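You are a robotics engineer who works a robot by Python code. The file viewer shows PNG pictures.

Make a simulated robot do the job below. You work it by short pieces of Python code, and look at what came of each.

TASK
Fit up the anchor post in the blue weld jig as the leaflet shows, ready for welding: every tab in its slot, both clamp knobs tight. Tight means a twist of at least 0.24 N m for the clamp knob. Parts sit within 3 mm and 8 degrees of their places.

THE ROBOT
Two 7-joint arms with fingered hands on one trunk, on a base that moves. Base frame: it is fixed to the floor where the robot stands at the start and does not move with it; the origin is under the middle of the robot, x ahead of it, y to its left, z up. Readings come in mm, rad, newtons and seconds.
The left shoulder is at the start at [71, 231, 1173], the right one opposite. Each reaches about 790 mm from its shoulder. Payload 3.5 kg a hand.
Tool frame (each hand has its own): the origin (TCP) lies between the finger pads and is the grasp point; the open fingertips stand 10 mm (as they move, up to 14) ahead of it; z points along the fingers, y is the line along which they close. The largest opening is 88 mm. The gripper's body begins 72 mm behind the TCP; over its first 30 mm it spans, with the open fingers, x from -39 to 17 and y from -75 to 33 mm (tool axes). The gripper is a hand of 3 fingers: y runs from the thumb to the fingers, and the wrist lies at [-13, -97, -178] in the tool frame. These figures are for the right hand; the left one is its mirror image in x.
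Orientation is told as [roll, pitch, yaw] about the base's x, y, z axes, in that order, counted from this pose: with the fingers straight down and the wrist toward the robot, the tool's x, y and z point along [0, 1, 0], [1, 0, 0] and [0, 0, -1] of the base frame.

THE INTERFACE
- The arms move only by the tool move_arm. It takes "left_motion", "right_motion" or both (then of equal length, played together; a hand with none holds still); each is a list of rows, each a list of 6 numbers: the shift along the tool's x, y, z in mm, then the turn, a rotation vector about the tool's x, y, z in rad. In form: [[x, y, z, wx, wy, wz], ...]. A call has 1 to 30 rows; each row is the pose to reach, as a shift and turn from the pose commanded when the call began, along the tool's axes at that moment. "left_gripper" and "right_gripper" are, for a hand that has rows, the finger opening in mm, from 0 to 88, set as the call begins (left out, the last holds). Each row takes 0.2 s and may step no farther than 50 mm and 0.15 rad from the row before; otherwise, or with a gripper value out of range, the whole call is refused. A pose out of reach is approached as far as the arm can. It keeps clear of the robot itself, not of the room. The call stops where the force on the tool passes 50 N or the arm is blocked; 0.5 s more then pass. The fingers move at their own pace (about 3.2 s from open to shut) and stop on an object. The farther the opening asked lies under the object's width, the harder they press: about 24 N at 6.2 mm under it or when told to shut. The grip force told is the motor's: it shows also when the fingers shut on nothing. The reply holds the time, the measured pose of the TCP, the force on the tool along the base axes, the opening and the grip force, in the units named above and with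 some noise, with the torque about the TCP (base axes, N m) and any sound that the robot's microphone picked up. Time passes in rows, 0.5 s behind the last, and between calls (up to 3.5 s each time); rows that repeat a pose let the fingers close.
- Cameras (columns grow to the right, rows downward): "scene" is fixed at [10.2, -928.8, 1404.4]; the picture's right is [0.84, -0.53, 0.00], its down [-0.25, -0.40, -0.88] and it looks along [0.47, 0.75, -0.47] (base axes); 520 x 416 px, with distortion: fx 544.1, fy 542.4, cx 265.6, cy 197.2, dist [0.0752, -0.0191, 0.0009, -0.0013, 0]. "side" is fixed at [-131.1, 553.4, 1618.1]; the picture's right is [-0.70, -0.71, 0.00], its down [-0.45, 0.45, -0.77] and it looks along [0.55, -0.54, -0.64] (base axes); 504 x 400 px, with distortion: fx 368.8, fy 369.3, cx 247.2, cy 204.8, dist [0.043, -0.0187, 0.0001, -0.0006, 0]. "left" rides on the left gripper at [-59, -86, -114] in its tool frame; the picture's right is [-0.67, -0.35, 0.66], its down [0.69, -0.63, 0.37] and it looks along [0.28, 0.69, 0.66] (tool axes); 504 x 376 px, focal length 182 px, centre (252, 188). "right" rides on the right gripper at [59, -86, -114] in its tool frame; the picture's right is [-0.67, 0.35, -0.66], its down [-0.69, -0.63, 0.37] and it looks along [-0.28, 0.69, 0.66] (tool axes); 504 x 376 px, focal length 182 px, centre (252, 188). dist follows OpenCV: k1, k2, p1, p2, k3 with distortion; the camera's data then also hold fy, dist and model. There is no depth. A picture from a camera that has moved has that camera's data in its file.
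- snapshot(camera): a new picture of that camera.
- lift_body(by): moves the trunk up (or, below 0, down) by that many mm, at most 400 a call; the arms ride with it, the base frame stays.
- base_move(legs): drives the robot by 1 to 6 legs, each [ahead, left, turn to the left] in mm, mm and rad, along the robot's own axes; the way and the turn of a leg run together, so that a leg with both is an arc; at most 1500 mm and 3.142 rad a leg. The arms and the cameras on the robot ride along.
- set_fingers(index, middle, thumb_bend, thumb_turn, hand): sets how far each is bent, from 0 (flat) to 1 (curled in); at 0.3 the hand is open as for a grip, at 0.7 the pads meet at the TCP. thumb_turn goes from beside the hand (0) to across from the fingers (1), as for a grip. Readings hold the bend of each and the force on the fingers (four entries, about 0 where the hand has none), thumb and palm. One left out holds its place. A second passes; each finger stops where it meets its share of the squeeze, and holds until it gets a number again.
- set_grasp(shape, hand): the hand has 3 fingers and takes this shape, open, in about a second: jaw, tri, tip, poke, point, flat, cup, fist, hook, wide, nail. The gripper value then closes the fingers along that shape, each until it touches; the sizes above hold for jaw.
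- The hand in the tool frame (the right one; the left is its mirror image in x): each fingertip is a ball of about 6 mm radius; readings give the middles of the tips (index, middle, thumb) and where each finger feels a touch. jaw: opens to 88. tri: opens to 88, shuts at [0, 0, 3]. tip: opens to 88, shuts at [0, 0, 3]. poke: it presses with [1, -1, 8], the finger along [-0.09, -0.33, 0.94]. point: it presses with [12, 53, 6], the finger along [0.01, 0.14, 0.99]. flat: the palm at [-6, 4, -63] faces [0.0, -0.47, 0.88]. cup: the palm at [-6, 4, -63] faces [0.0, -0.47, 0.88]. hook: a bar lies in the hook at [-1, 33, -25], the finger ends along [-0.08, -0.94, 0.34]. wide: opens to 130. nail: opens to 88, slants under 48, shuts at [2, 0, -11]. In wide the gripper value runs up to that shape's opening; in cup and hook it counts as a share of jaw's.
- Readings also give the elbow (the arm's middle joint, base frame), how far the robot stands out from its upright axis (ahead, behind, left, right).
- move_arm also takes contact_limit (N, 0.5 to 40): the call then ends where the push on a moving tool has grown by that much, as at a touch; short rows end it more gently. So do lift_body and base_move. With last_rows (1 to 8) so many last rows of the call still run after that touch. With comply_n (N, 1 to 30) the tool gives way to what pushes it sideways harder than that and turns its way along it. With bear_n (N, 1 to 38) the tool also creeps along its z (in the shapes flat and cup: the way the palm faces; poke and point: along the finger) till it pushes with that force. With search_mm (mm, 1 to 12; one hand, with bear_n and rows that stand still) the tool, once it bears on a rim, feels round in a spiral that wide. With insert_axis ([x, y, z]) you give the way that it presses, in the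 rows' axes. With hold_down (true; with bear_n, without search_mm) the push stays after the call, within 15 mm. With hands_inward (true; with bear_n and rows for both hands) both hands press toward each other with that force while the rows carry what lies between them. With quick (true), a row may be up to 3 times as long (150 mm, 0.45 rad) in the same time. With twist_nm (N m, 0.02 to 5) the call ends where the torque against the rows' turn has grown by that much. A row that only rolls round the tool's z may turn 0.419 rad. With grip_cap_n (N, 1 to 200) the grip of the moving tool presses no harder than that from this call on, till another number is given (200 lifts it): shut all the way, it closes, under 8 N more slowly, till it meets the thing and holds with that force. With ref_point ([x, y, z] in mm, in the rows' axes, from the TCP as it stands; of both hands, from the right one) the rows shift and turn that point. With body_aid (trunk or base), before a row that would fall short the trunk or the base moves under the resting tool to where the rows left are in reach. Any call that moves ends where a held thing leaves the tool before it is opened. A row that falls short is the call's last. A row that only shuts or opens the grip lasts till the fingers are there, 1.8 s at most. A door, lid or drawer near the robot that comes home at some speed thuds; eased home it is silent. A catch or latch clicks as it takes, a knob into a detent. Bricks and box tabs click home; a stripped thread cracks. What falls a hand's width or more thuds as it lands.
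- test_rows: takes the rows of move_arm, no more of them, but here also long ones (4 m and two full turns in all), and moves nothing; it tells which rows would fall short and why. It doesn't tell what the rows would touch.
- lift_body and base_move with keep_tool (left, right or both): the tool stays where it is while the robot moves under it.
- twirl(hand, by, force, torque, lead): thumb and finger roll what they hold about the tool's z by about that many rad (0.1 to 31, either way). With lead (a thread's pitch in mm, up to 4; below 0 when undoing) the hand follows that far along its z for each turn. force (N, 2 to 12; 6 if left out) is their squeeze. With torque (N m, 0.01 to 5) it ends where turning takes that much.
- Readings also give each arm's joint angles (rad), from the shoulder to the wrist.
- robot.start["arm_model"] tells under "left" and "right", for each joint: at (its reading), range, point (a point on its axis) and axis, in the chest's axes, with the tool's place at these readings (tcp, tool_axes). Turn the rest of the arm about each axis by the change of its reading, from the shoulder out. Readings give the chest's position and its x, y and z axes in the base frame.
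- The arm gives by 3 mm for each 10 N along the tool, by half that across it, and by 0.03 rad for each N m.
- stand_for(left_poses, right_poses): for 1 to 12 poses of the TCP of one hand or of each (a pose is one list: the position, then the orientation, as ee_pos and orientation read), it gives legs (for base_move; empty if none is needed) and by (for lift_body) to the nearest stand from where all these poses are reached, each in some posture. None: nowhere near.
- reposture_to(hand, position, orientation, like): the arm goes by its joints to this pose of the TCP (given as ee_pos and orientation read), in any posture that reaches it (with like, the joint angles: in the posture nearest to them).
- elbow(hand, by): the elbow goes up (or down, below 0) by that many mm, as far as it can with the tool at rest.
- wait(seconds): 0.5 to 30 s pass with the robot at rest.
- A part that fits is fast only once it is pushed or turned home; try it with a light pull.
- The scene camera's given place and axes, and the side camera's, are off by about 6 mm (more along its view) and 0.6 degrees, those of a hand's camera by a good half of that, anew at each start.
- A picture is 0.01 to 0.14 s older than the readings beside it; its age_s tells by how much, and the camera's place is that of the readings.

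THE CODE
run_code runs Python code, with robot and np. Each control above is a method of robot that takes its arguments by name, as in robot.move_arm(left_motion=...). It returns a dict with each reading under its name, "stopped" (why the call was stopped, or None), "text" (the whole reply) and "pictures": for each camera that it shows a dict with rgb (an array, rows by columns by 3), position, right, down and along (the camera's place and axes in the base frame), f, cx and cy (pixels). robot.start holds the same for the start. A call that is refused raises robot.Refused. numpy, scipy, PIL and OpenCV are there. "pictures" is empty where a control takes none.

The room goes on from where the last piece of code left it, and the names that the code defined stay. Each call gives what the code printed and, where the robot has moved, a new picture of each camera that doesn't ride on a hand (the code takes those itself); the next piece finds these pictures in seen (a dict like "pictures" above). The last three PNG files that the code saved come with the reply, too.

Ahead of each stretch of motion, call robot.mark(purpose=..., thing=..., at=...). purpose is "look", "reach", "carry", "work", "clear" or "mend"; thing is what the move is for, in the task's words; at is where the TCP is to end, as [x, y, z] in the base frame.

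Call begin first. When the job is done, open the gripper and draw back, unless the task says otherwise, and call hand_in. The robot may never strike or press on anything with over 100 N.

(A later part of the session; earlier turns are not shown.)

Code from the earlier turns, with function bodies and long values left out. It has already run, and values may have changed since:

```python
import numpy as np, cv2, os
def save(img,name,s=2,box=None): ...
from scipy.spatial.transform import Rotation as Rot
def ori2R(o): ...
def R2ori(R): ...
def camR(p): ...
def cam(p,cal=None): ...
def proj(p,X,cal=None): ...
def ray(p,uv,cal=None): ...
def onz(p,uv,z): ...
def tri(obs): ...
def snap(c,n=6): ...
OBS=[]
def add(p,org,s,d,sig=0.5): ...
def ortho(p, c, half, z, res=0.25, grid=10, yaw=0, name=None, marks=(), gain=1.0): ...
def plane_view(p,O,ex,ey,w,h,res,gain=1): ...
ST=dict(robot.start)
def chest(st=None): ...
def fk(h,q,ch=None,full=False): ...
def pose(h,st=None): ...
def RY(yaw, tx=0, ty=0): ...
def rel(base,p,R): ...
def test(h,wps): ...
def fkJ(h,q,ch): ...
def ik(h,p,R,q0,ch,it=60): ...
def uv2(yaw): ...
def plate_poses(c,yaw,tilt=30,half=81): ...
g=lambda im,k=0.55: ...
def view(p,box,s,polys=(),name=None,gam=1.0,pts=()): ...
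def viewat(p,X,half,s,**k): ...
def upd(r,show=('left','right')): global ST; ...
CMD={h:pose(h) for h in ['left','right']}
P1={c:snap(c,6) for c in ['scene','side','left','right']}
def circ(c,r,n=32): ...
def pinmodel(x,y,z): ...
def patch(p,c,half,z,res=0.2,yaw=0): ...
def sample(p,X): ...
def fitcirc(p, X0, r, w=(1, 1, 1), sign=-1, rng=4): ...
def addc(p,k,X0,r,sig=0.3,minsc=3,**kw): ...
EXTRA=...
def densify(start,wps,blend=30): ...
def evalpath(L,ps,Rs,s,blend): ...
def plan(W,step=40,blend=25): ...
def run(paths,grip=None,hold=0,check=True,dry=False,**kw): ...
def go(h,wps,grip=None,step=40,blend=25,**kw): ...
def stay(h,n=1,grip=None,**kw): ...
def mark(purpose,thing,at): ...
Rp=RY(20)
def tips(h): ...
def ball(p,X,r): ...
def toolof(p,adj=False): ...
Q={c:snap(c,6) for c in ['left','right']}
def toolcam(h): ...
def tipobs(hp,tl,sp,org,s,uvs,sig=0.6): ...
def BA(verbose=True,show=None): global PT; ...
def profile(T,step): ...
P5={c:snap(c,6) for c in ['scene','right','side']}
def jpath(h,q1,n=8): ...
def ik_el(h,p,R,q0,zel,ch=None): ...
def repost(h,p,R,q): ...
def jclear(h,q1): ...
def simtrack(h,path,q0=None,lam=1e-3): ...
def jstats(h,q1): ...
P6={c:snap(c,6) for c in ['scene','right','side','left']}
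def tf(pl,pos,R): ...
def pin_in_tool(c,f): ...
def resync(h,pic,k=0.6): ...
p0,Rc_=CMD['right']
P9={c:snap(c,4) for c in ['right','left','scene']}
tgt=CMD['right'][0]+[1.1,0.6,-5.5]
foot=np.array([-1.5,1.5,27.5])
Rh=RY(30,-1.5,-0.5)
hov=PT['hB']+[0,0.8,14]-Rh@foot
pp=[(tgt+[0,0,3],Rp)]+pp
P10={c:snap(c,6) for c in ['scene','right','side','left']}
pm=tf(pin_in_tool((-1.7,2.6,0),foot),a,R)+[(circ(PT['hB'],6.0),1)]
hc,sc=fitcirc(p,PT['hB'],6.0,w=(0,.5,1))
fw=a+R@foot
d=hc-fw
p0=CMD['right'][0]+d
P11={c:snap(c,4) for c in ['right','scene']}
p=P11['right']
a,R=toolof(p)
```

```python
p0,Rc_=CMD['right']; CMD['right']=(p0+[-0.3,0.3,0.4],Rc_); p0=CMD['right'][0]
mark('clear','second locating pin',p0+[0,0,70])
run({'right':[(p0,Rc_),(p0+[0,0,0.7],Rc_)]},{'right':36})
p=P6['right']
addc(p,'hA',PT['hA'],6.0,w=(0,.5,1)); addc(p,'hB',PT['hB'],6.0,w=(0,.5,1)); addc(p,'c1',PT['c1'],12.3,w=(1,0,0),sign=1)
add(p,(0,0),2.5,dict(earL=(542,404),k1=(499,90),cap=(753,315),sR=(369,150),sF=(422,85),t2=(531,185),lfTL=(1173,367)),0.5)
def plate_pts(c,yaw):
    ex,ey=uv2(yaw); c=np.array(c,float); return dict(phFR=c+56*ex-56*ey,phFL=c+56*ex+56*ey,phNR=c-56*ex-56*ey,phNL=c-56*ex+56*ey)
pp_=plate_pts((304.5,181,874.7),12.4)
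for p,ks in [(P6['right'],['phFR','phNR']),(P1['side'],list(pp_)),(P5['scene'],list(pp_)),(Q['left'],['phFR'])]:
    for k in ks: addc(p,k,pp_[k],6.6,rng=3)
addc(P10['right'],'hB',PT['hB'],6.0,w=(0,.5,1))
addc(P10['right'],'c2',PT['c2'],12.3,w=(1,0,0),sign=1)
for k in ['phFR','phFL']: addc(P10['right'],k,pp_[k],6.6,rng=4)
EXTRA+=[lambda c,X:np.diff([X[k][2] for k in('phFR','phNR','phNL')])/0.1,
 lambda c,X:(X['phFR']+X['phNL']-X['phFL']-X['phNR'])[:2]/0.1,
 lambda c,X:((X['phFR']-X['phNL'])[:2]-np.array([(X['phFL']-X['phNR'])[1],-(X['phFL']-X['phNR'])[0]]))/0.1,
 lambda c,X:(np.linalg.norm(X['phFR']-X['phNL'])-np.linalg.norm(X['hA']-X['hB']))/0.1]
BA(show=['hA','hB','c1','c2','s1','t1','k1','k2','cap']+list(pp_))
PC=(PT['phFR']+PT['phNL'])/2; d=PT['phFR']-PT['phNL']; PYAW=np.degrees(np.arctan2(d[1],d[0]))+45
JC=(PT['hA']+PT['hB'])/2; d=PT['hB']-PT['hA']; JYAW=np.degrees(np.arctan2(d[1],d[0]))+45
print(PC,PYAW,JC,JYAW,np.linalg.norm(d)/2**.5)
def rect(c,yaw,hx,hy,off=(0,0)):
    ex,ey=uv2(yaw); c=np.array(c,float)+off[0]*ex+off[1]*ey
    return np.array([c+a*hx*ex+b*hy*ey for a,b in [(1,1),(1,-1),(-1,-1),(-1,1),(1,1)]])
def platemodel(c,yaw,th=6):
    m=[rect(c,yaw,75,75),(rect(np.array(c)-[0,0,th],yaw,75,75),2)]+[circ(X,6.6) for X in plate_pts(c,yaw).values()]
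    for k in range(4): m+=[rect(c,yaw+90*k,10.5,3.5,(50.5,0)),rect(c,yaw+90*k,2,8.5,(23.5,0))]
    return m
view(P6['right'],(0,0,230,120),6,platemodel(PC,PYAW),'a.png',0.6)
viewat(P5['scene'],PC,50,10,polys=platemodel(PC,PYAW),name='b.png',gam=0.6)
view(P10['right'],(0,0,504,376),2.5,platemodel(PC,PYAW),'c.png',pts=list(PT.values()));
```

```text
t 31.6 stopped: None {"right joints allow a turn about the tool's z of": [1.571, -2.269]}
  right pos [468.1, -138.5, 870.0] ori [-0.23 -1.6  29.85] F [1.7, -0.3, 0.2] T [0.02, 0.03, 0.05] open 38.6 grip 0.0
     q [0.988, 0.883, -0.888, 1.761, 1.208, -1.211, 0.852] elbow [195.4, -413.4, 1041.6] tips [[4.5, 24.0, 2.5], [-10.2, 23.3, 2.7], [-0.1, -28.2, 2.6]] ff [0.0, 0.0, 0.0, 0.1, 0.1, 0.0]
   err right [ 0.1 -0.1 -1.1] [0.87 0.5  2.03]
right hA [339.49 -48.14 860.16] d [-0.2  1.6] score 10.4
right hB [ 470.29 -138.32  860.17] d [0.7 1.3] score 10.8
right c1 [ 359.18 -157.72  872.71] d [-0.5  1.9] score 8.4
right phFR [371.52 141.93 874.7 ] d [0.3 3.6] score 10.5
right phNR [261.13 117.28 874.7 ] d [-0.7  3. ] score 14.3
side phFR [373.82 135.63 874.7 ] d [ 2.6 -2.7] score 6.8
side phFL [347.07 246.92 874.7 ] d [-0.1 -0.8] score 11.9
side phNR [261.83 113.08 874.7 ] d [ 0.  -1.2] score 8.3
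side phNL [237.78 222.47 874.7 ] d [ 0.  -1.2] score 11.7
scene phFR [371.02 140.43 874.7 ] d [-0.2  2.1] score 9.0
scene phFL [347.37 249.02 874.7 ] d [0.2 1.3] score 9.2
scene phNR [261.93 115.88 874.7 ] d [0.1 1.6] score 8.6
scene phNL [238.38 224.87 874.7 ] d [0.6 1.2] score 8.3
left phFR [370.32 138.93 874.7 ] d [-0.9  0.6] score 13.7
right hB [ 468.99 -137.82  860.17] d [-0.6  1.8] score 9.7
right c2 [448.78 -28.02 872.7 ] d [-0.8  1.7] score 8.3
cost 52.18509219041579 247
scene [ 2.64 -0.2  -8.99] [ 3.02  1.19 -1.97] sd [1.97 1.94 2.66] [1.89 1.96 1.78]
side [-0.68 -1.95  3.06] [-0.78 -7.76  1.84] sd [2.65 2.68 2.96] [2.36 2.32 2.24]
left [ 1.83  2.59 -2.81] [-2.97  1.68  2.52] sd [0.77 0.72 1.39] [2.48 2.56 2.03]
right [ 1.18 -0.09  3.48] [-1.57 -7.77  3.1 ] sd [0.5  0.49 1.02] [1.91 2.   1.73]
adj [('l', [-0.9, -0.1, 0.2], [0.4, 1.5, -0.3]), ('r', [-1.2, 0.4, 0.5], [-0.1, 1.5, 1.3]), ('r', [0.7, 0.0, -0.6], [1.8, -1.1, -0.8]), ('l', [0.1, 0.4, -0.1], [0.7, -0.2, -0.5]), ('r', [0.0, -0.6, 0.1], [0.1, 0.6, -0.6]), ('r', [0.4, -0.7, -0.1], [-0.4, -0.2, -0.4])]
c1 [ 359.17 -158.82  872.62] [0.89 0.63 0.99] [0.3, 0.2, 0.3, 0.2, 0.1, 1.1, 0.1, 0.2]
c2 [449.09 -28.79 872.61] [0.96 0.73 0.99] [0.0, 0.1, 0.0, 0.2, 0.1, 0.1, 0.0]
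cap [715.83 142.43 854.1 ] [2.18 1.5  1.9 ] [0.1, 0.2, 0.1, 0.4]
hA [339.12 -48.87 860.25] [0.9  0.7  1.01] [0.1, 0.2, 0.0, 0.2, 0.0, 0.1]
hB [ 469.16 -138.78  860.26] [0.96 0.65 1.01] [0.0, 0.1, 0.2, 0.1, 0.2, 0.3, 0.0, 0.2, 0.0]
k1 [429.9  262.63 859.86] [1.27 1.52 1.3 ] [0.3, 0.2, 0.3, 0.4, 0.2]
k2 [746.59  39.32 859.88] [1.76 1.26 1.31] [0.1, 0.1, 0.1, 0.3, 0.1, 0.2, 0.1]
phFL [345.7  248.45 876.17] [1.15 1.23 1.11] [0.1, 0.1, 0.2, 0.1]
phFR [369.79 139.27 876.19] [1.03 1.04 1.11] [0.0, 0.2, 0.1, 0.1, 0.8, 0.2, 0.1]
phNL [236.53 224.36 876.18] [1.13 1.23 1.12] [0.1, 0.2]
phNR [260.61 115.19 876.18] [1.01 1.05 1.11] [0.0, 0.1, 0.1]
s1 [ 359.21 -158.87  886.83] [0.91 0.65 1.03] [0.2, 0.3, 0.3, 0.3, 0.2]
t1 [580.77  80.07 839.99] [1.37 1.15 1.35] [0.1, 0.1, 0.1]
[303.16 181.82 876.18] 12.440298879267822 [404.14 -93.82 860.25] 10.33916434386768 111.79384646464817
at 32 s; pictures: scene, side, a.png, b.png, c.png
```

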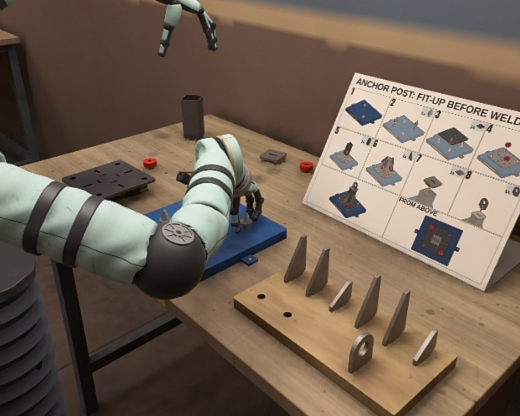

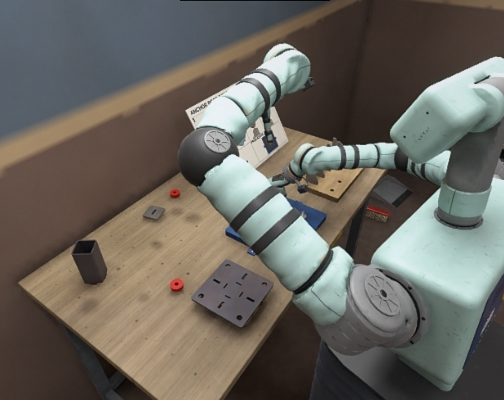

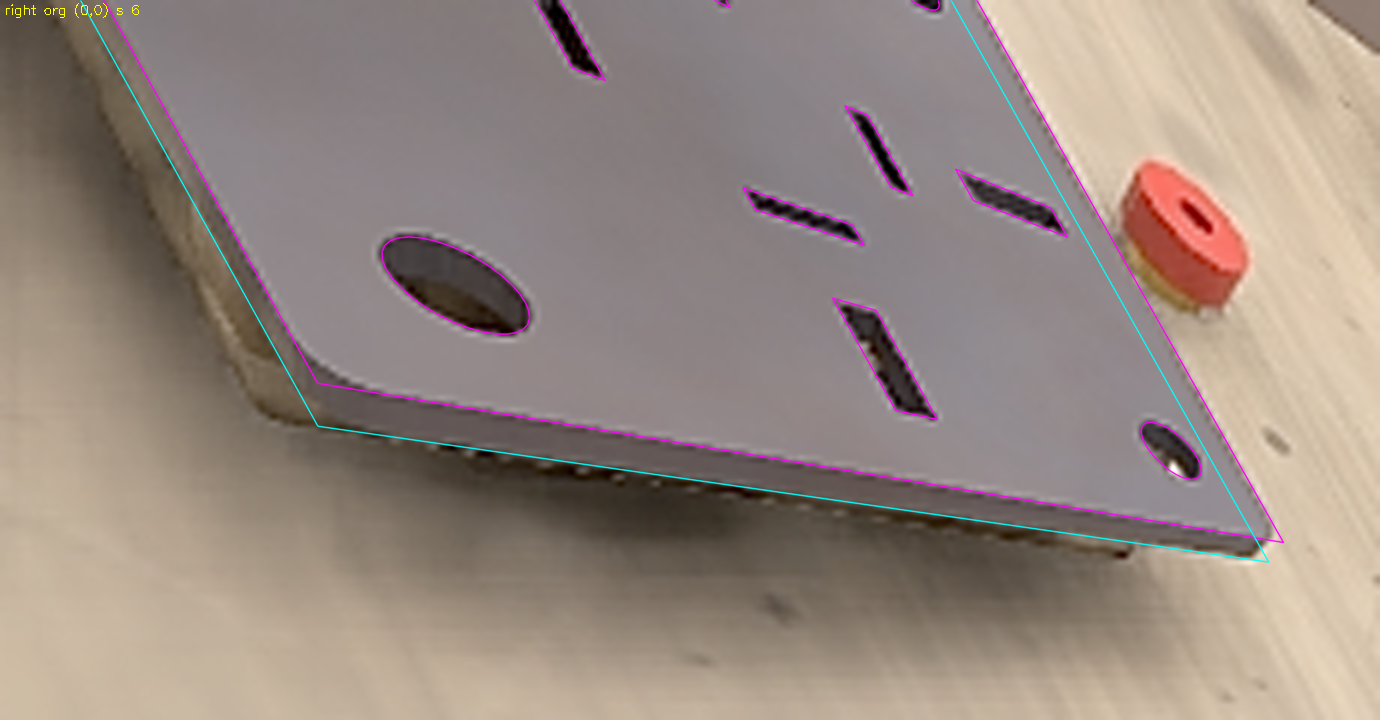

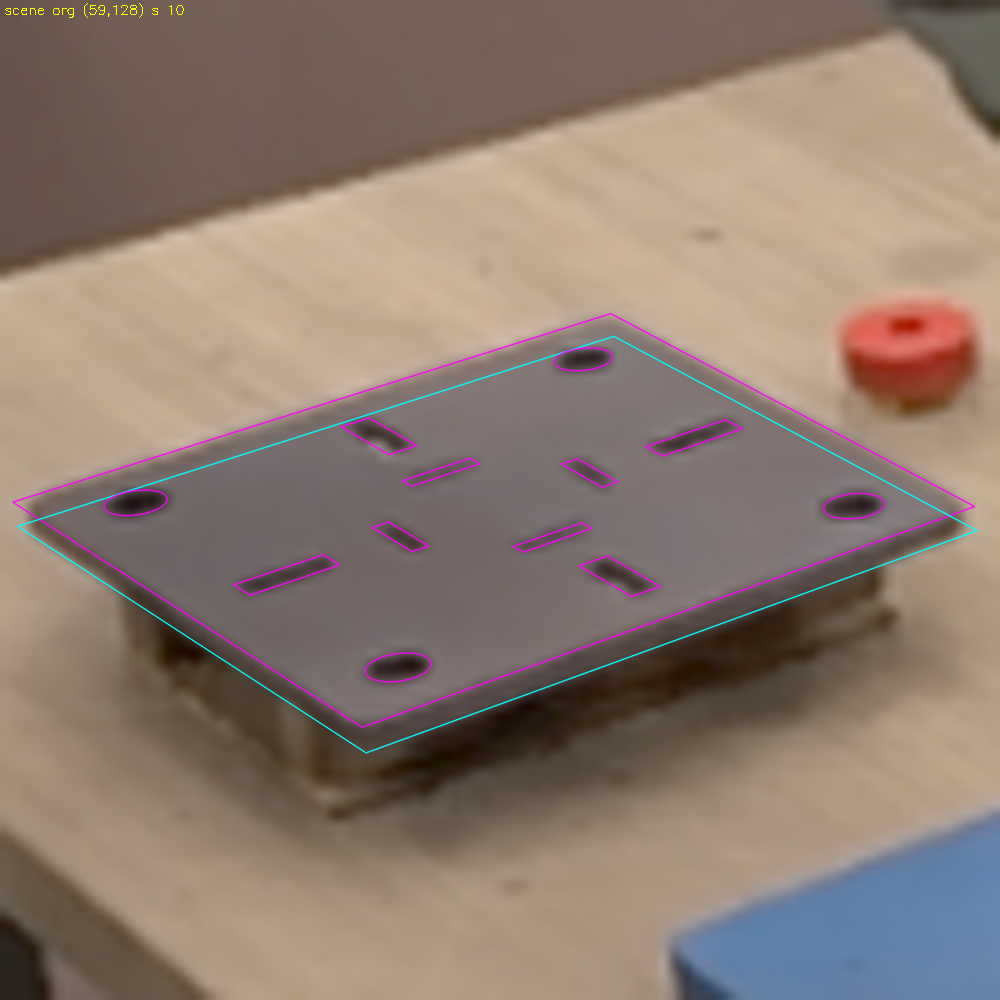

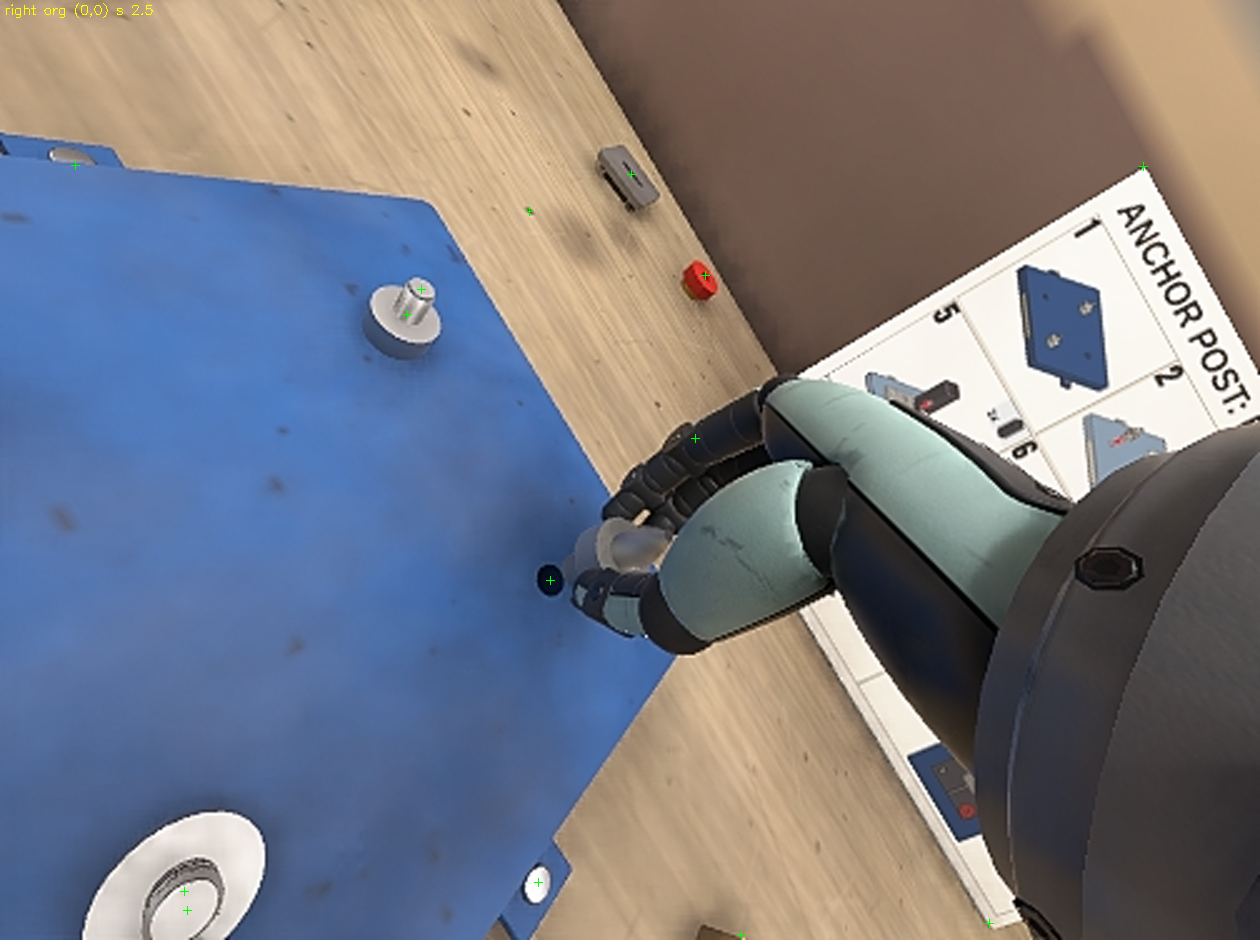

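```python
TIP88={'right':np.array([[4.6,49.3,2.0],[-9.3,50.6,2.8],[-0.7,-50.0,0.8]]),'left':np.array([[-4.9,49.3,2.3],[9.3,49.7,3.6],[0.6,-50.0,0.5]])}
def edge_pose(h,c,yaw,gap,depth=4,phi=27,tp=None):
    # c: middle of the plate's underside; gap: ball centres outside the edge
    tp=TIP88[h] if tp is None else np.array(tp)
    L=tp[0]-tp[2]; L/=np.linalg.norm(L); M=(tp[0]+tp[2])/2
    A=Rot.align_vectors([[0,1.,0]],[L])[0].as_matrix()
    s=1 if h=='left' else -1
    R=RY(yaw,0,-s*phi)@A; ex,ey=uv2(yaw)
    return np.array(c,float)+s*ey*(75+gap)-[0,0,depth]-R@M,R
PB=PC-[0,0,6]; JB=np.r_[JC[:2],872.5]
W={}
for h in ['left','right']:
    p,R=edge_pose(h,PB,PYAW,16)
    W[h]=[(p+[0,0,75],R),(p,R)]
    print(h,p,np.degrees(R2ori(R)),p+TIP88[h]@R.T)
p0,Rc_=CMD['right']
W['right']=[(p0+[0,0,85],Rc_)]+W['right']
PP=plan(W)
run(PP,dry=True)
for h in PP:
    more=[edge_pose(h,PB+[0,0,50],PYAW,5),edge_pose(h,(PB+JB)/2+[0,0,50],PYAW,5),edge_pose(h,JB+[0,0,50],JYAW,5),edge_pose(h,JB,JYAW,5)]
    o=simtrack(h,PP[h]+more)
    for q,e in o[::3]+o[-1:]: print(h,q,e.round())
    PP[h]=PP[h]+more
run(PP,dry=True)
```

```text
left [283.21 273.23 866.45] [-26.99   0.51  15.74] [[332.13 281.4  866.18]
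 [329.17 293.1  858.58]
 [234.99 259.97 866.18]]
right [323.5   90.67 866.54] [26.98  0.77  9.4 ] [[371.32 103.67 866.18]
 [374.48  92.   859.15]
 [274.21  82.24 866.18]]
15 rows left hand would fall short: row 10, 11 (row 10: joint 4 at its end (1 is at the shoulder); short by 40.0 mm and 0.052 rad; another posture of the arm reaches the last pose; with body_aid the robot looks for a place from which the rows are in reach)
left fingertips at the last pose, as now bent (base frame): [[332.0, 281.0, 867.0], [330.0, 293.0, 860.0], [235.0, 259.0, 866.0]]
right fingertips at the last pose, as now bent (base frame): [[346.0, 100.0, 864.0], [348.0, 87.0, 857.0], [295.0, 87.0, 864.0]]
left [ 2.14  0.73 -1.34  1.61  2.02 -1.82  1.95] [ 241.  281. 1320.]
left [ 1.97  1.05 -1.35  2.08  1.84 -1.68  2.15] [ 220.  380. 1288.]
left [ 1.69  1.41 -1.33  2.44  1.52 -1.45  2.23] [ 153.  473. 1242.]
left [ 1.31  1.8  -1.4   2.59  0.98 -0.98  2.19] [  43.  524. 1230.]
left [ 1.02  1.77 -1.53  2.5   0.35 -0.77  2.44] [  38.  531. 1204.]
left [ 1.12  1.81 -1.5   2.56  0.54 -0.81  2.36] [  31.  529. 1219.]
left [ 1.35  0.67 -1.47  1.98  0.89 -1.48  2.66] [ 260.  334. 1087.]
left [ 1.35  0.67 -1.47  1.98  0.89 -1.48  2.66] [ 260.  334. 1087.]
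right [ 1.01  0.89 -0.88  1.76  1.24 -1.22  0.85] [ 198. -417. 1047.]
right [ 1.14  0.94 -0.85  1.86  1.4  -1.38  1.02] [ 212. -417. 1084.]
right [ 1.14  0.78 -0.91  2.01  1.28 -1.49  1.52] [ 230. -379. 1060.]
right [ 1.14  0.55 -0.99  2.07  1.13 -1.65  1.99] [ 243. -317. 1027.]
right [ 1.02  0.44 -1.1   2.    0.89 -1.54  2.04] [ 222. -297.  983.]
right [ 1.09  0.41 -1.05  2.03  0.99 -1.66  2.1 ] [ 235. -283.  998.]
right [ 0.75  1.11 -0.79  1.92  1.25 -0.9   1.21] [ 130. -476. 1046.]
right [ 0.75  1.11 -0.79  1.92  1.25 -0.9   1.21] [ 130. -476. 1046.]
19 rows left hand would fall short: row 10, 11 (row 10: joint 4 at its end (1 is at the shoulder); short by 40.0 mm and 0.052 rad; another posture of the arm reaches the last pose; with body_aid the robot looks for a place from which the rows are in reach)
left fingertips at the last pose, as now bent (base frame): [[439.0, -6.0, 870.0], [437.0, 6.0, 862.0], [341.0, -25.0, 869.0]]
right fingertips at the last pose, as now bent (base frame): [[442.0, -166.0, 868.0], [444.0, -179.0, 861.0], [391.0, -178.0, 867.0]]
at 32 s; pictures: scene, side
```

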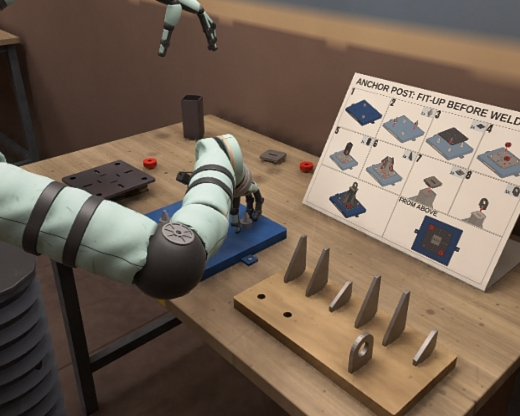

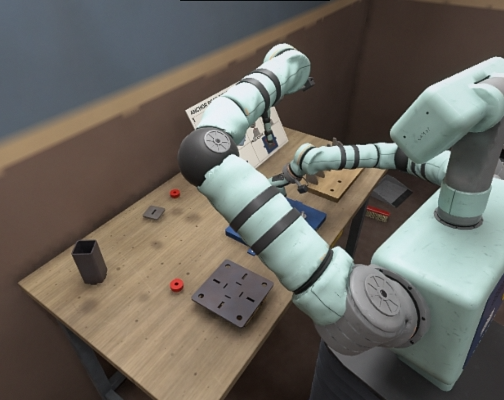

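```python
def lift(by,**kw):
    r=upd(robot.lift_body(by=by,**kw))
    for h in CMD:
        if kw.get('keep_tool') in (h,'both'): continue
        CMD[h]=(CMD[h][0]+[0,0,by],CMD[h][1]) if not r['stopped'] else pose(h)
    print(r['chest position'],r['chest axes'][0],r['trunk travel left (down, up)']); return r
mark('clear','second locating pin',CMD['right'][0]+[0,0,100])
lift(100)
P12={c:snap(c,4) for c in ['right','scene','left','side']}
for h in CMD: resync(h,P12[h])
W={}
for h in ['left','right']:
    p,R=edge_pose(h,PB,PYAW,14)
    W[h]=[(p+[0,0,60]+uv2(PYAW)[1]*(12 if h=='left' else -12),R),(p,R)]
PP=plan(W)
for h in PP:
    more=[edge_pose(h,PB+[0,0,50],PYAW,5),edge_pose(h,(PB+JB)/2+[0,0,50],PYAW,5),edge_pose(h,JB+[0,0,50],JYAW,5),edge_pose(h,JB,JYAW,5)]
    o=simtrack(h,PP[h]+more)
    for q,e in o[::3]+o[-1:]: print(h,q,e.round())
    PP[h]=PP[h]+more
run(PP,dry=True)
view(P12['right'],(0,100,300,376),4,pinmodel(*PT['hB'])+pinmodel(*PT['hA']),'a.png');
```

```text
t 33.4 stopped: None {}
  left pos [428.7, -16.0, 1284.4] ori [0.17 0.06 0.  ] F [-0.4, 0.3, -0.2] T [0.0, 0.01, 0.03] open 87.5 grip 0.1
     q [2.105, 0.646, -1.445, 1.44, 2.016, -1.689, 1.782] elbow [208.5, 258.9, 1435.3] tips [[-4.9, 49.3, 2.3], [9.3, 49.7, 3.6], [0.6, -50.0, 0.5]] ff [0.0, 0.0, 0.0, 0.1, 0.0, 0.1]
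  right pos [468.4, -137.5, 968.9] ori [-0.63 -1.55 29.79] F [0.4, -0.1, 0.0] T [-0.02, -0.01, -0.03] open 37.8 grip 0.1
     q [0.944, 0.796, -0.904, 1.609, 1.227, -1.171, 0.744] elbow [173.8, -399.6, 1140.8] tips [[4.5, 24.0, 2.5], [-10.2, 23.3, 2.7], [1.6, -25.1, 1.9]] ff [0.0, 0.0, 0.0, 0.1, 0.0, 0.0]
[-104.0, -0.5, 1252.7] [0.9989, 0.0001, -0.0478] [-328.0, 127.0]
left [ 2.09  0.67 -1.45  1.49  1.99 -1.67  1.81] [ 211.  268. 1432.]
left [ 1.93  0.93 -1.5   1.93  1.75 -1.51  2.04] [ 201.  354. 1401.]
left [ 1.69  1.19 -1.54  2.25  1.39 -1.36  2.21] [ 169.  433. 1350.]
left [ 1.35  1.42 -1.59  2.39  0.9  -1.12  2.29] [ 109.  494. 1301.]
left [ 0.96  1.56 -1.61  2.31  0.29 -0.78  2.46] [  49.  525. 1269.]
left [ 0.77  1.4  -1.58  2.14  0.03 -0.75  2.6 ] [  58.  519. 1216.]
left [ 1.04  1.02 -1.55  2.14  0.55 -1.22  2.6 ] [ 160.  444. 1186.]
left [ 1.11  0.52 -1.55  1.64  0.6  -1.2   2.55] [ 215.  313. 1133.]
right [ 0.94  0.79 -0.9   1.61  1.22 -1.17  0.76] [ 178. -396. 1142.]
right [ 0.89  0.71 -0.91  1.71  1.12 -1.22  1.03] [ 176. -381. 1119.]
right [ 0.83  0.6  -0.92  1.78  0.99 -1.28  1.3 ] [ 170. -355. 1089.]
right [ 0.76  0.45 -0.94  1.81  0.85 -1.34  1.53] [ 158. -321. 1057.]
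right [ 0.68  0.32 -0.98  1.78  0.69 -1.33  1.66] [ 138. -287. 1027.]
right [ 0.65  0.28 -1.04  1.65  0.57 -1.18  1.63] [ 127. -276. 1016.]
right [ 0.66  0.64 -0.88  1.83  0.9  -1.11  1.42] [ 130. -379. 1061.]
right [ 0.61  0.86 -0.85  1.56  1.18 -0.72  0.91] [ 105. -435. 1090.]
21 rows every row is in reach
left fingertips at the last pose, as now bent (base frame): [[437.0, -6.0, 871.0], [435.0, 6.0, 864.0], [339.0, -25.0, 871.0]]
right fingertips at the last pose, as now bent (base frame): [[442.0, -167.0, 868.0], [444.0, -180.0, 861.0], [394.0, -177.0, 868.0]]
at 33 s; pictures: scene, side, a.png
```

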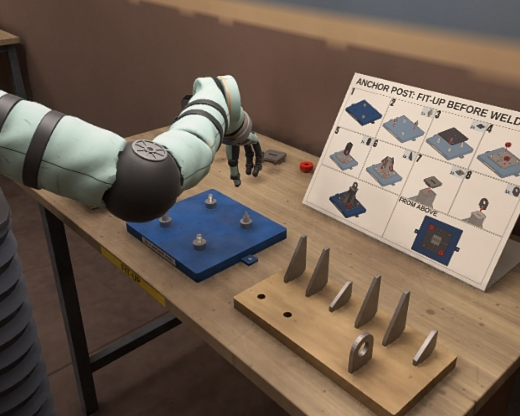

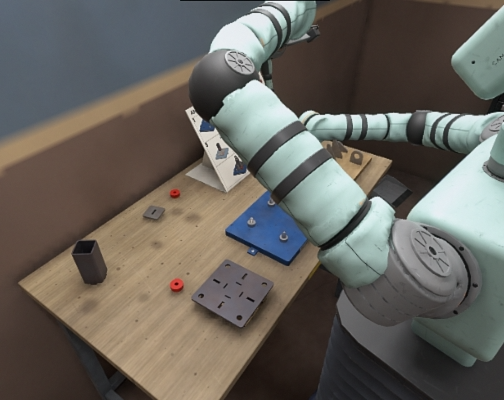

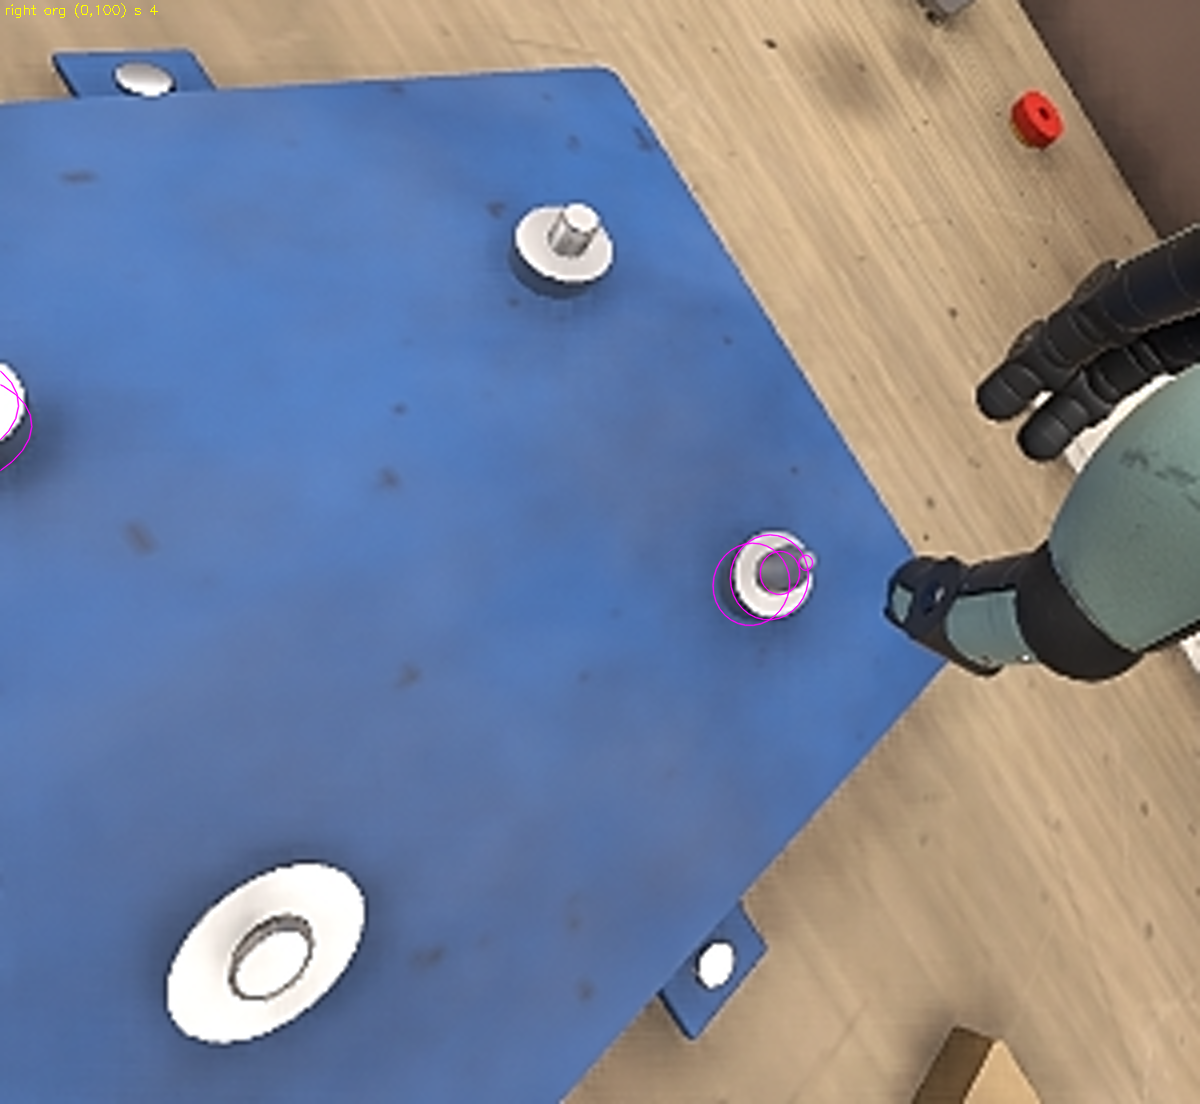

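```python
PP=plan(W)
mark('reach','base plate',W['right'][-1][0])
run(PP,{'right':88},hold=1)
P13={c:snap(c,4) for c in ['right','scene','left','side']}
for h,n in [('left','a.png'),('right','b.png')]:
    p=P13[h]; a,R=toolof(p); print(h,a-CMD[h][0],a+np.array(ST[h+'_fingertips'])@R.T)
    view(p,(0,0,504,376),2.5,platemodel(PC,PYAW),n,0.7)
viewat(P13['side'],PC,70,7,polys=platemodel(PC,PYAW),name='c.png',gam=0.7);
```

```text
t 37.8 stopped: None {"left joints allow a turn about the tool's z of": [0.524, -0.873], "right joints allow a turn about the tool's z of": [0.873, -2.618]}
  left pos [282.1, 271.0, 867.3] ori [-27.22   0.57  15.53] F [-0.3, -0.2, -0.4] T [0.02, -0.02, -0.04] open 87.8 grip 0.1
     q [0.742, 1.405, -1.555, 2.14, 0.028, -0.745, 2.588] elbow [54.2, 515.3, 1216.5] tips [[-4.9, 49.3, 2.3], [9.3, 49.7, 3.6], [0.6, -50.0, 0.5]] ff [0.0, 0.1, 0.0, 0.1, 0.0, 0.1]
  right pos [322.4, 91.2, 866.2] ori [26.99  0.92  9.63] F [0.1, -0.7, -0.4] T [-0.01, 0.01, 0.02] open 87.9 grip 0.0
     q [0.639, 0.279, -1.035, 1.658, 0.576, -1.18, 1.627] elbow [124.4, -279.6, 1018.4] tips [[4.6, 49.8, 1.7], [-9.9, 48.7, 3.2], [-0.6, -50.4, 1.2]] ff [0.0, 0.0, 0.1, 0.0, 0.1, 0.0]
   err left [-1.54 -0.28  0.85] [-4.15 -0.1  -3.6 ]
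   err right [-0.67 -1.43 -0.34] [-0.31  2.54  3.87]
left [-1.08  1.09  1.49] [[331.51 280.36 867.74]
 [328.61 292.04 860.08]
 [234.3  259.29 867.63]]
right [-0.35 -1.68  0.25] [[370.99 104.16 866.51]
 [371.84  91.89 858.61]
 [273.03  82.44 866.31]]
at 38 s; pictures: scene, side, a.png, b.png, c.png
```

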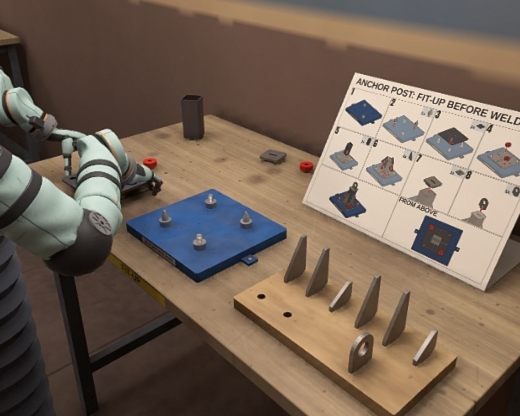

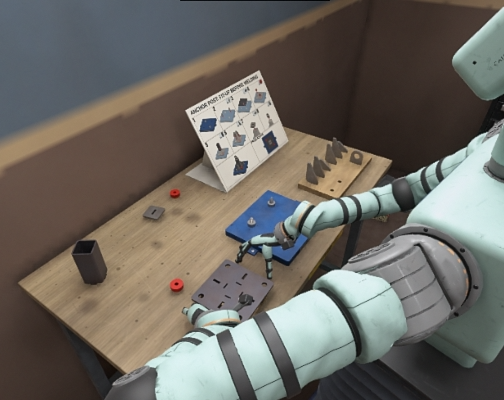

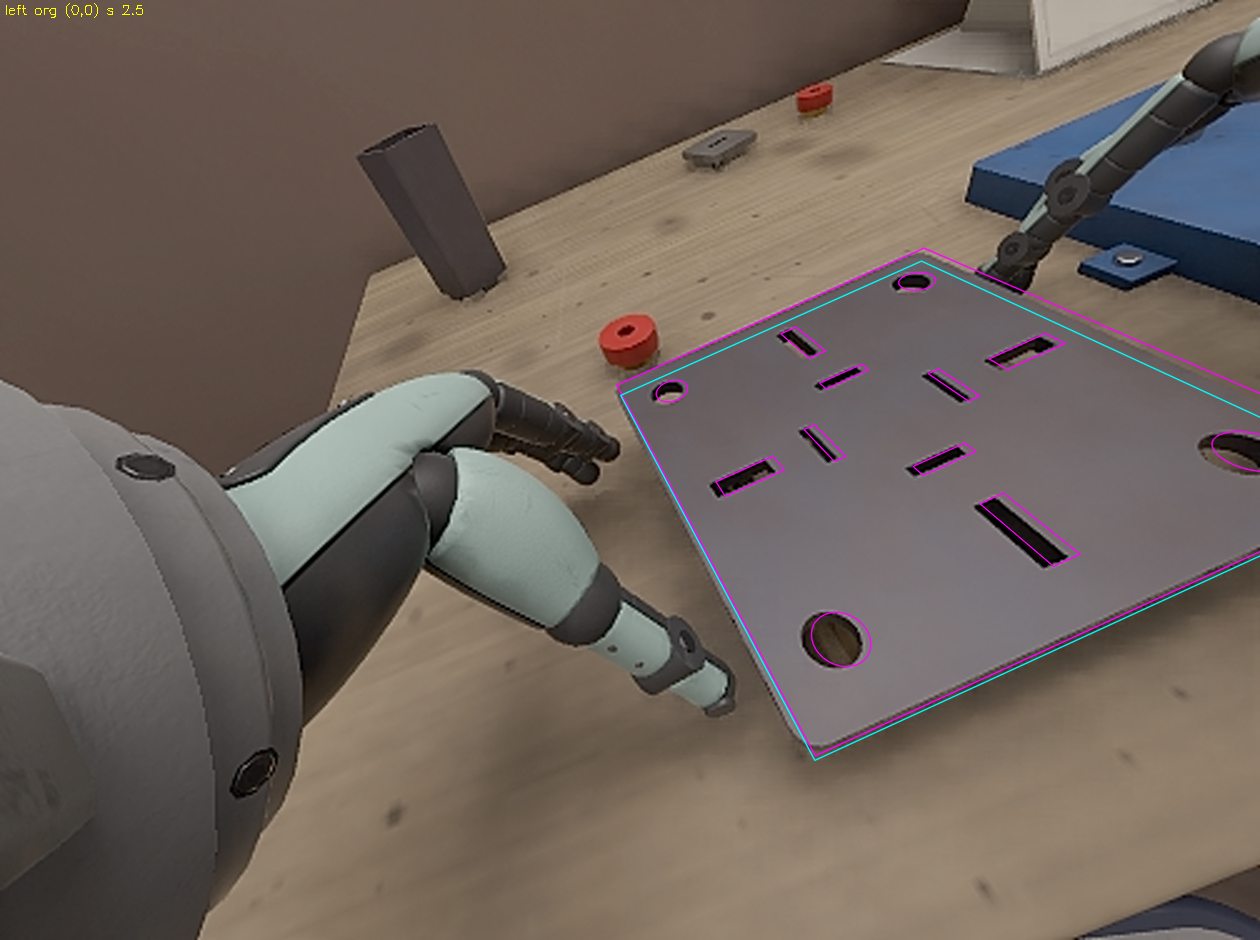

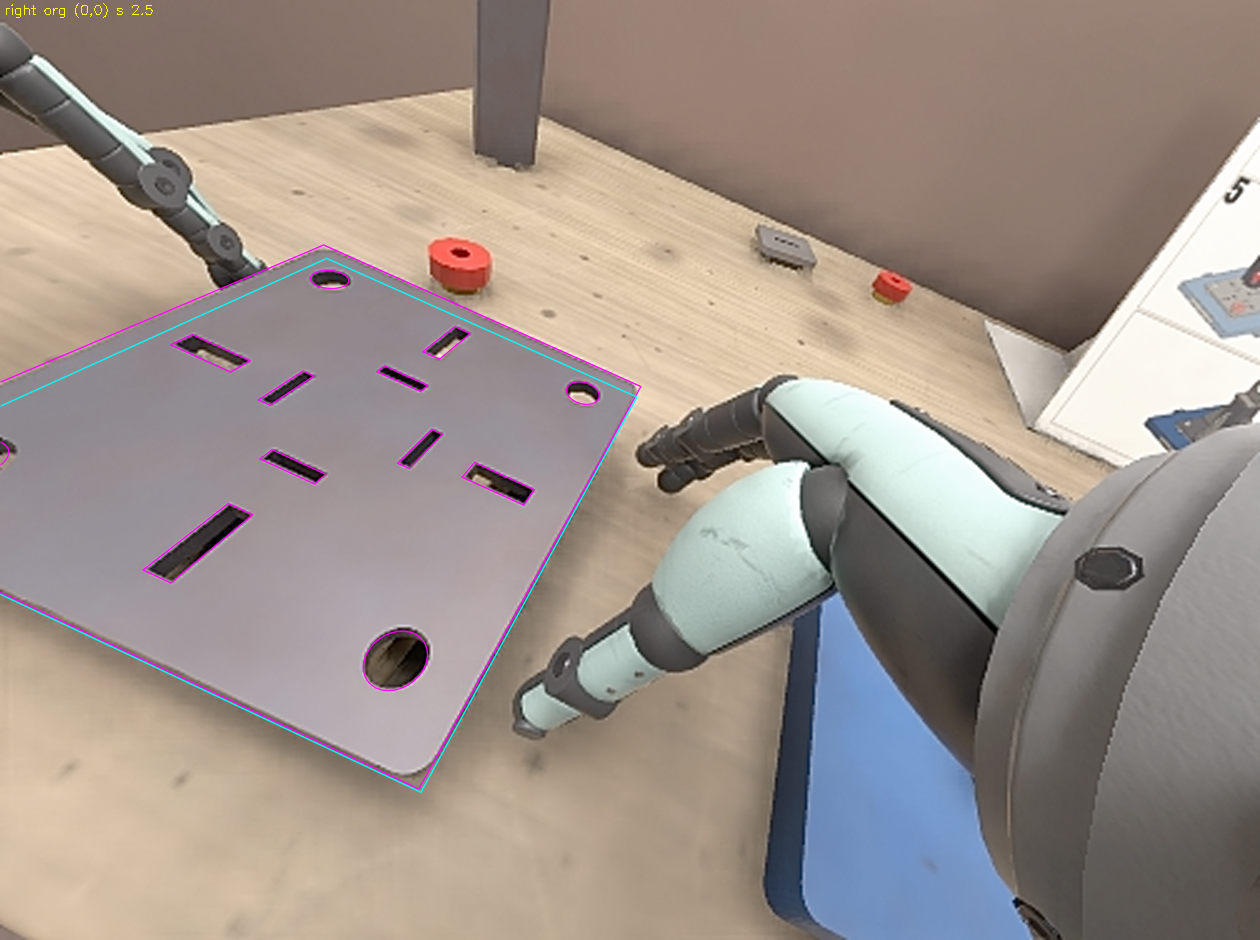

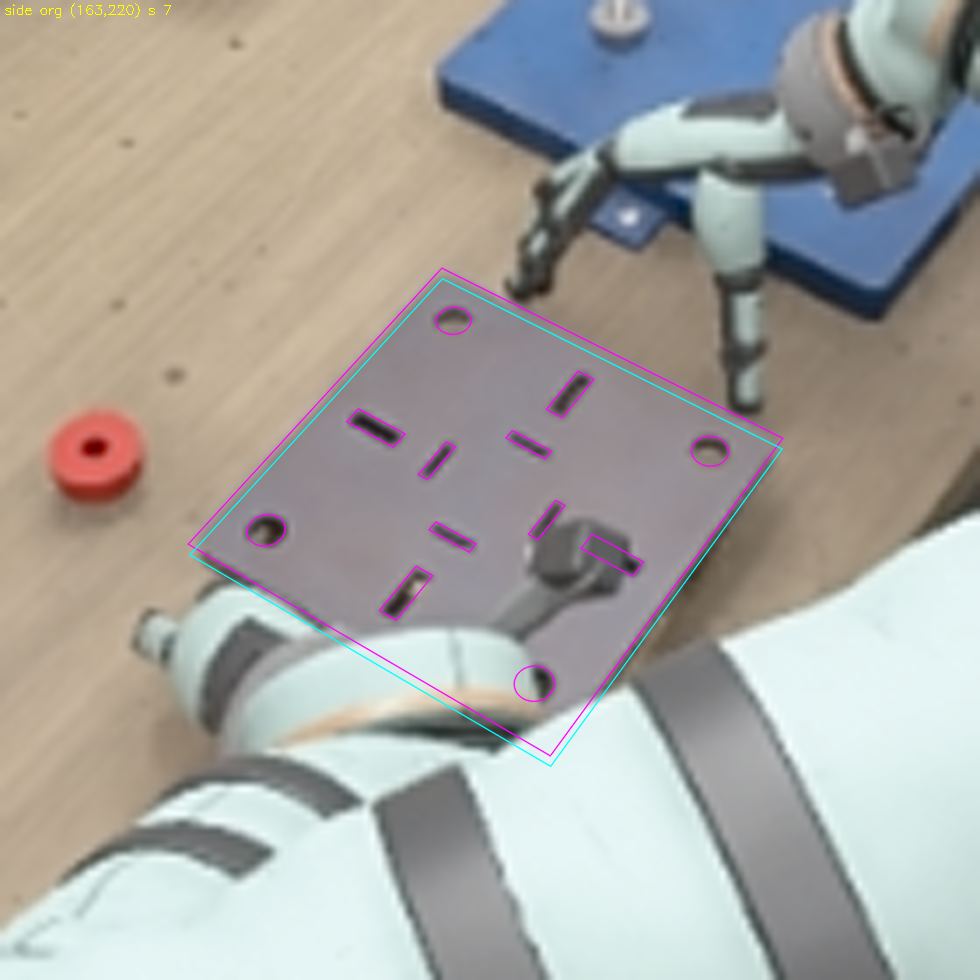

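```python
def fitrect(p,X0,yaw,hx,hy,w=(1,1,1),sign=-1,rng=3):
    X0=np.array(X0,float); ex,ey=uv2(yaw); Q_=[];N=[]
    for s in (1,-1):
        for t in np.linspace(-0.8,0.8,max(3,int(hx))): Q_.append(t*hx*ex+s*hy*ey); N.append(s*ey)
        for t in np.linspace(-0.8,0.8,max(3,int(hy))): Q_.append(t*hy*ey+s*hx*ex); N.append(s*ex)
    Q_=np.array(Q_);N=np.array(N)
    R,t=cam(p); px=((X0-t)@R[:,2])/p['f']; d=max(0.5,0.6*px); c=X0.copy()
    for rr,st in [(rng,0.5),(0.6,0.1)]:
        gx=np.arange(-rr,rr+1e-6,st); G=np.stack(np.meshgrid(gx,gx,[0]),-1).reshape(-1,1,3)+c
        df=sign*(sample(p,G+Q_-N*d)-sample(p,G+Q_+N*d))@np.array(w,float)
        sc=np.sqrt(np.maximum(df,0)).mean(1); c=G[sc.argmax(),0]
    return c,sc.max()
def slots(c,yaw,pre=''):
    out={}
    for k,n in enumerate('FLNR'):
        ex,ey=uv2(yaw+90*k)
        out[pre+'s'+n]=(np.array(c)+50.5*ex,yaw+90*k,10.4,3.4); out[pre+'t'+n]=(np.array(c)+23.5*ex,yaw+90*k,1.9,8.4)
    return out
def addr(p,k,X0,yaw,hx,hy,sig=0.3,minsc=4):
    c,sc=fitrect(p,X0,yaw,hx,hy); print(p['name'],k,'d',(c-X0)[:2],'score %.1f'%sc)
    if sc>minsc:
        OBS[:]=[o for o in OBS if not(o[0] is p and o[1]==k)]; OBS.append((p,k,proj(p,c),sig))
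for h in ['left','right']:
    p=P13[h]
    for k,v in slots(PC,PYAW).items(): addr(p,k,*v)
    for k in ['phFR','phFL','phNL' if h=='left' else 'phNR']: addc(p,k,PT[k],6.6,rng=3,sig=0.5)
for k,v in slots(PC,PYAW).items(): addr(P1['side'],k,*v)
add(P13['left'],(0,0),2.5,dict(k1=(626,330),k2=(815,91),cap=(718,143),lfL=(1036,72),t2=(709,316)),0.5)
add(P13['right'],(0,0),2.5,dict(k1=(460,253),k2=(894,281),cap=(787,242),lfL=(1034,428),t2=(548,314)),0.5)
EXTRA+=[lambda c,X:np.diff([X[k][2] for k in('sF','sL','sN','tF','tL','tN','tR')])/0.1]
BA(show=['hA','hB','c1','c2','s1','t1','k1','k2','cap']+list(pp_)+list(slots(PC,0)))
def frames():
    global PC,PYAW,JC,JYAW
    PC=(PT['phFR']+PT['phNL'])/2; d=PT['phFR']-PT['phNL']; PYAW=np.degrees(np.arctan2(d[1],d[0]))+45
    JC=(PT['hA']+PT['hB'])/2; d=PT['hB']-PT['hA']; JYAW=np.degrees(np.arctan2(d[1],d[0]))+45
    print(PC,PYAW,JC,JYAW,np.linalg.norm(d)/2**.5)
frames()
E=np.array([*uv2(PYAW),[0,0,1]])
print({k:(E@(PT[k]-PC)).round(1).tolist() for k in slots(PC,0)})
for h in ['left','right']:
    a,R=toolof(P13[h],True); print(h,a-CMD[h][0],(a+np.array(ST[h+'_fingertips'])@R.T-PC+[0,0,6])@E.T)
```

```text
left sF d [0.2 2.5] score 9.5
left tF d [-0.1  2.4] score 13.1
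left sL d [-0.1  2.6] score 13.6
left tL d [0.1 2.3] score 14.0
left sN d [-0.2  2.4] score 16.9
left tN d [0.1 2.4] score 15.7
left sR d [0.  2.1] score 10.4
left tR d [-0.1  2.5] score 14.4
left phFR [369.79 141.57 876.19] d [0.  2.3] score 8.5
left phFL [346.7  250.75 876.17] d [1.  2.3] score 6.5
left phNL [236.63 226.66 876.18] d [0.1 2.3] score 15.5
right sF d [ 1.  -0.2] score 11.4
right tF d [ 0.3 -0.3] score 16.7
right sL d [0.2 0. ] score 12.0
right tL d [ 0.5 -0.3] score 17.1
right sN d [ 0.2 -0.3] score 18.9
right tN d [ 0.5 -0.2] score 19.1
right sR d [ 0.4 -0.4] score 16.4
right tR d [0.4 0. ] score 17.5
right phFR [370.69 139.67 876.19] d [0.9 0.4] score 8.5
right phFL [347.   249.15 876.17] d [1.3 0.7] score 9.4
right phNR [261.11 115.29 876.18] d [0.5 0.1] score 20.1
side sF d [-0.2  0.4] score 13.2
side tF d [-0.3 -0.3] score 12.4
side sL d [-0.2  0.4] score 12.0
side tL d [-0.4  0. ] score 11.6
side sN d [-0.6  0.4] score 12.8
side tN d [-0.4  0.5] score 11.9
side sR d [-0.1 -0.1] score 11.0
side tR d [-0.5  0.2] score 11.6
cost 64.69219057635671 315
scene [ 2.47 -0.43 -9.61] [ 2.66  1.51 -1.7 ] sd [1.83 1.9  2.41] [1.8  1.73 1.58]
side [-1.74 -2.21  1.93] [-1.2  -7.21  1.78] sd [2.38 2.41 2.35] [2.16 2.14 1.96]
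left [ 2.    2.56 -2.81] [-2.83  1.61  3.09] sd [0.68 0.58 1.23] [1.66 2.13 1.73]
right [ 1.05 -0.2   3.49] [-2.09 -7.59  3.23] sd [0.45 0.46 1.  ] [1.69 1.63 1.49]
adj [('r', [0.7, -0.0, -0.6], [1.7, -1.1, -0.8]), ('l', [0.2, 0.5, 0.0], [0.9, -0.4, -0.5]), ('r', [0.1, -0.4, -0.0], [0.0, 0.9, -0.6]), ('r', [0.5, -0.7, -0.2], [-0.4, -0.2, -0.4]), ('l', [-0.1, -1.2, -0.1], [-0.6, 0.2, -1.0]), ('r', [-0.4, 0.4, -0.1], [0.2, 0.3, -0.1])]
c1 [ 359.29 -158.68  872.29] [0.86 0.55 0.91] [0.3, 0.2, 0.3, 0.2, 0.1, 1.1, 0.1, 0.1]
c2 [449.36 -28.54 872.28] [0.9  0.59 0.91] [0.0, 0.1, 0.1, 0.2, 0.1, 0.1, 0.1]
cap [716.53 142.98 853.72] [1.78 1.08 1.32] [0.2, 0.2, 0.2, 0.4, 0.2, 0.4]
hA [339.26 -48.59 859.89] [0.84 0.58 0.92] [0.1, 0.2, 0.0, 0.3, 0.0, 0.1]
hB [ 469.41 -138.66  859.89] [0.92 0.57 0.92] [0.0, 0.1, 0.2, 0.1, 0.1, 0.3, 0.0, 0.2, 0.0]
k1 [430.24 263.42 859.05] [1.09 1.01 1.05] [0.4, 0.1, 0.3, 0.3, 0.3, 0.2, 0.4]
k2 [747.32  39.79 859.03] [1.49 0.99 1.05] [0.1, 0.1, 0.1, 0.4, 0.1, 0.3, 0.1, 0.5, 0.8]
phFL [346.07 249.17 875.78] [0.96 0.84 0.93] [0.2, 0.1, 0.1, 0.1, 0.5, 0.6]
phFR [370.06 139.84 875.79] [0.9  0.71 0.93] [0.1, 0.2, 0.1, 0.1, 0.9, 0.1, 0.1, 0.2, 0.4]
phNL [236.73 225.16 875.77] [0.93 0.83 0.94] [0.1, 0.2, 0.2]
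phNR [260.73 115.84 875.78] [0.87 0.71 0.93] [0.0, 0.1, 0.1, 0.2]
s1 [ 359.34 -158.72  886.52] [0.88 0.57 0.95] [0.2, 0.3, 0.3, 0.3, 0.2]
sF [352.97 193.4  875.75] [0.94 0.79 0.93] [0.0, 0.1, 0.3, 0.3, 0.1, 0.3, 0.1]
sL [292.25 232.17 875.71] [0.94 0.85 0.93] [0.1, 0.1, 0.1]
sN [253.63 171.59 875.68] [0.89 0.78 0.93] [0.1, 0.1, 0.1]
sR [314.12 132.78 875.75] [0.89 0.71 0.93] [0.1, 0.1, 0.3, 0.2, 0.1, 0.0, 0.1]
t1 [581.23  80.44 839.55] [1.22 0.95 1.09] [0.1, 0.1, 0.0]
tF [326.21 187.47 875.68] [0.94 0.78 0.93] [0.1, 0.0, 0.1]
tL [298.31 205.4  875.68] [0.92 0.81 0.93] [0.0, 0.0, 0.1]
tN [280.36 177.44 875.68] [0.9  0.77 0.94] [0.0, 0.0, 0.1]
tR [308.27 159.58 875.69] [0.91 0.75 0.94] [0.0, 0.1, 0.1]
[303.4  182.5  875.78] 12.381528648017365 [404.34 -93.63 859.89] 10.316576353859809 111.92058712041532
{'sF': [50.8, 0.0, -0.0], 'tF': [23.4, -0.0, -0.1], 'sL': [-0.2, 50.9, -0.1], 'tL': [-0.1, 23.5, -0.1], 'sN': [-50.9, 0.0, -0.1], 'tN': [-23.6, -0.0, -0.1], 'sR': [-0.2, -50.9, -0.0], 'tR': [-0.2, -23.4, -0.1]}
left [-1.18 -0.26  1.36] [[ 48.05  88.21  -2.19]
 [ 47.74 100.24  -9.84]
 [-51.42  88.57  -2.25]]
right [-0.83 -1.24  0.08] [[  48.85  -90.49   -3.45]
 [  47.04 -102.66  -11.35]
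 [ -51.49  -90.69   -3.62]]
at 38 s; pictures: none, as the robot has not moved
```

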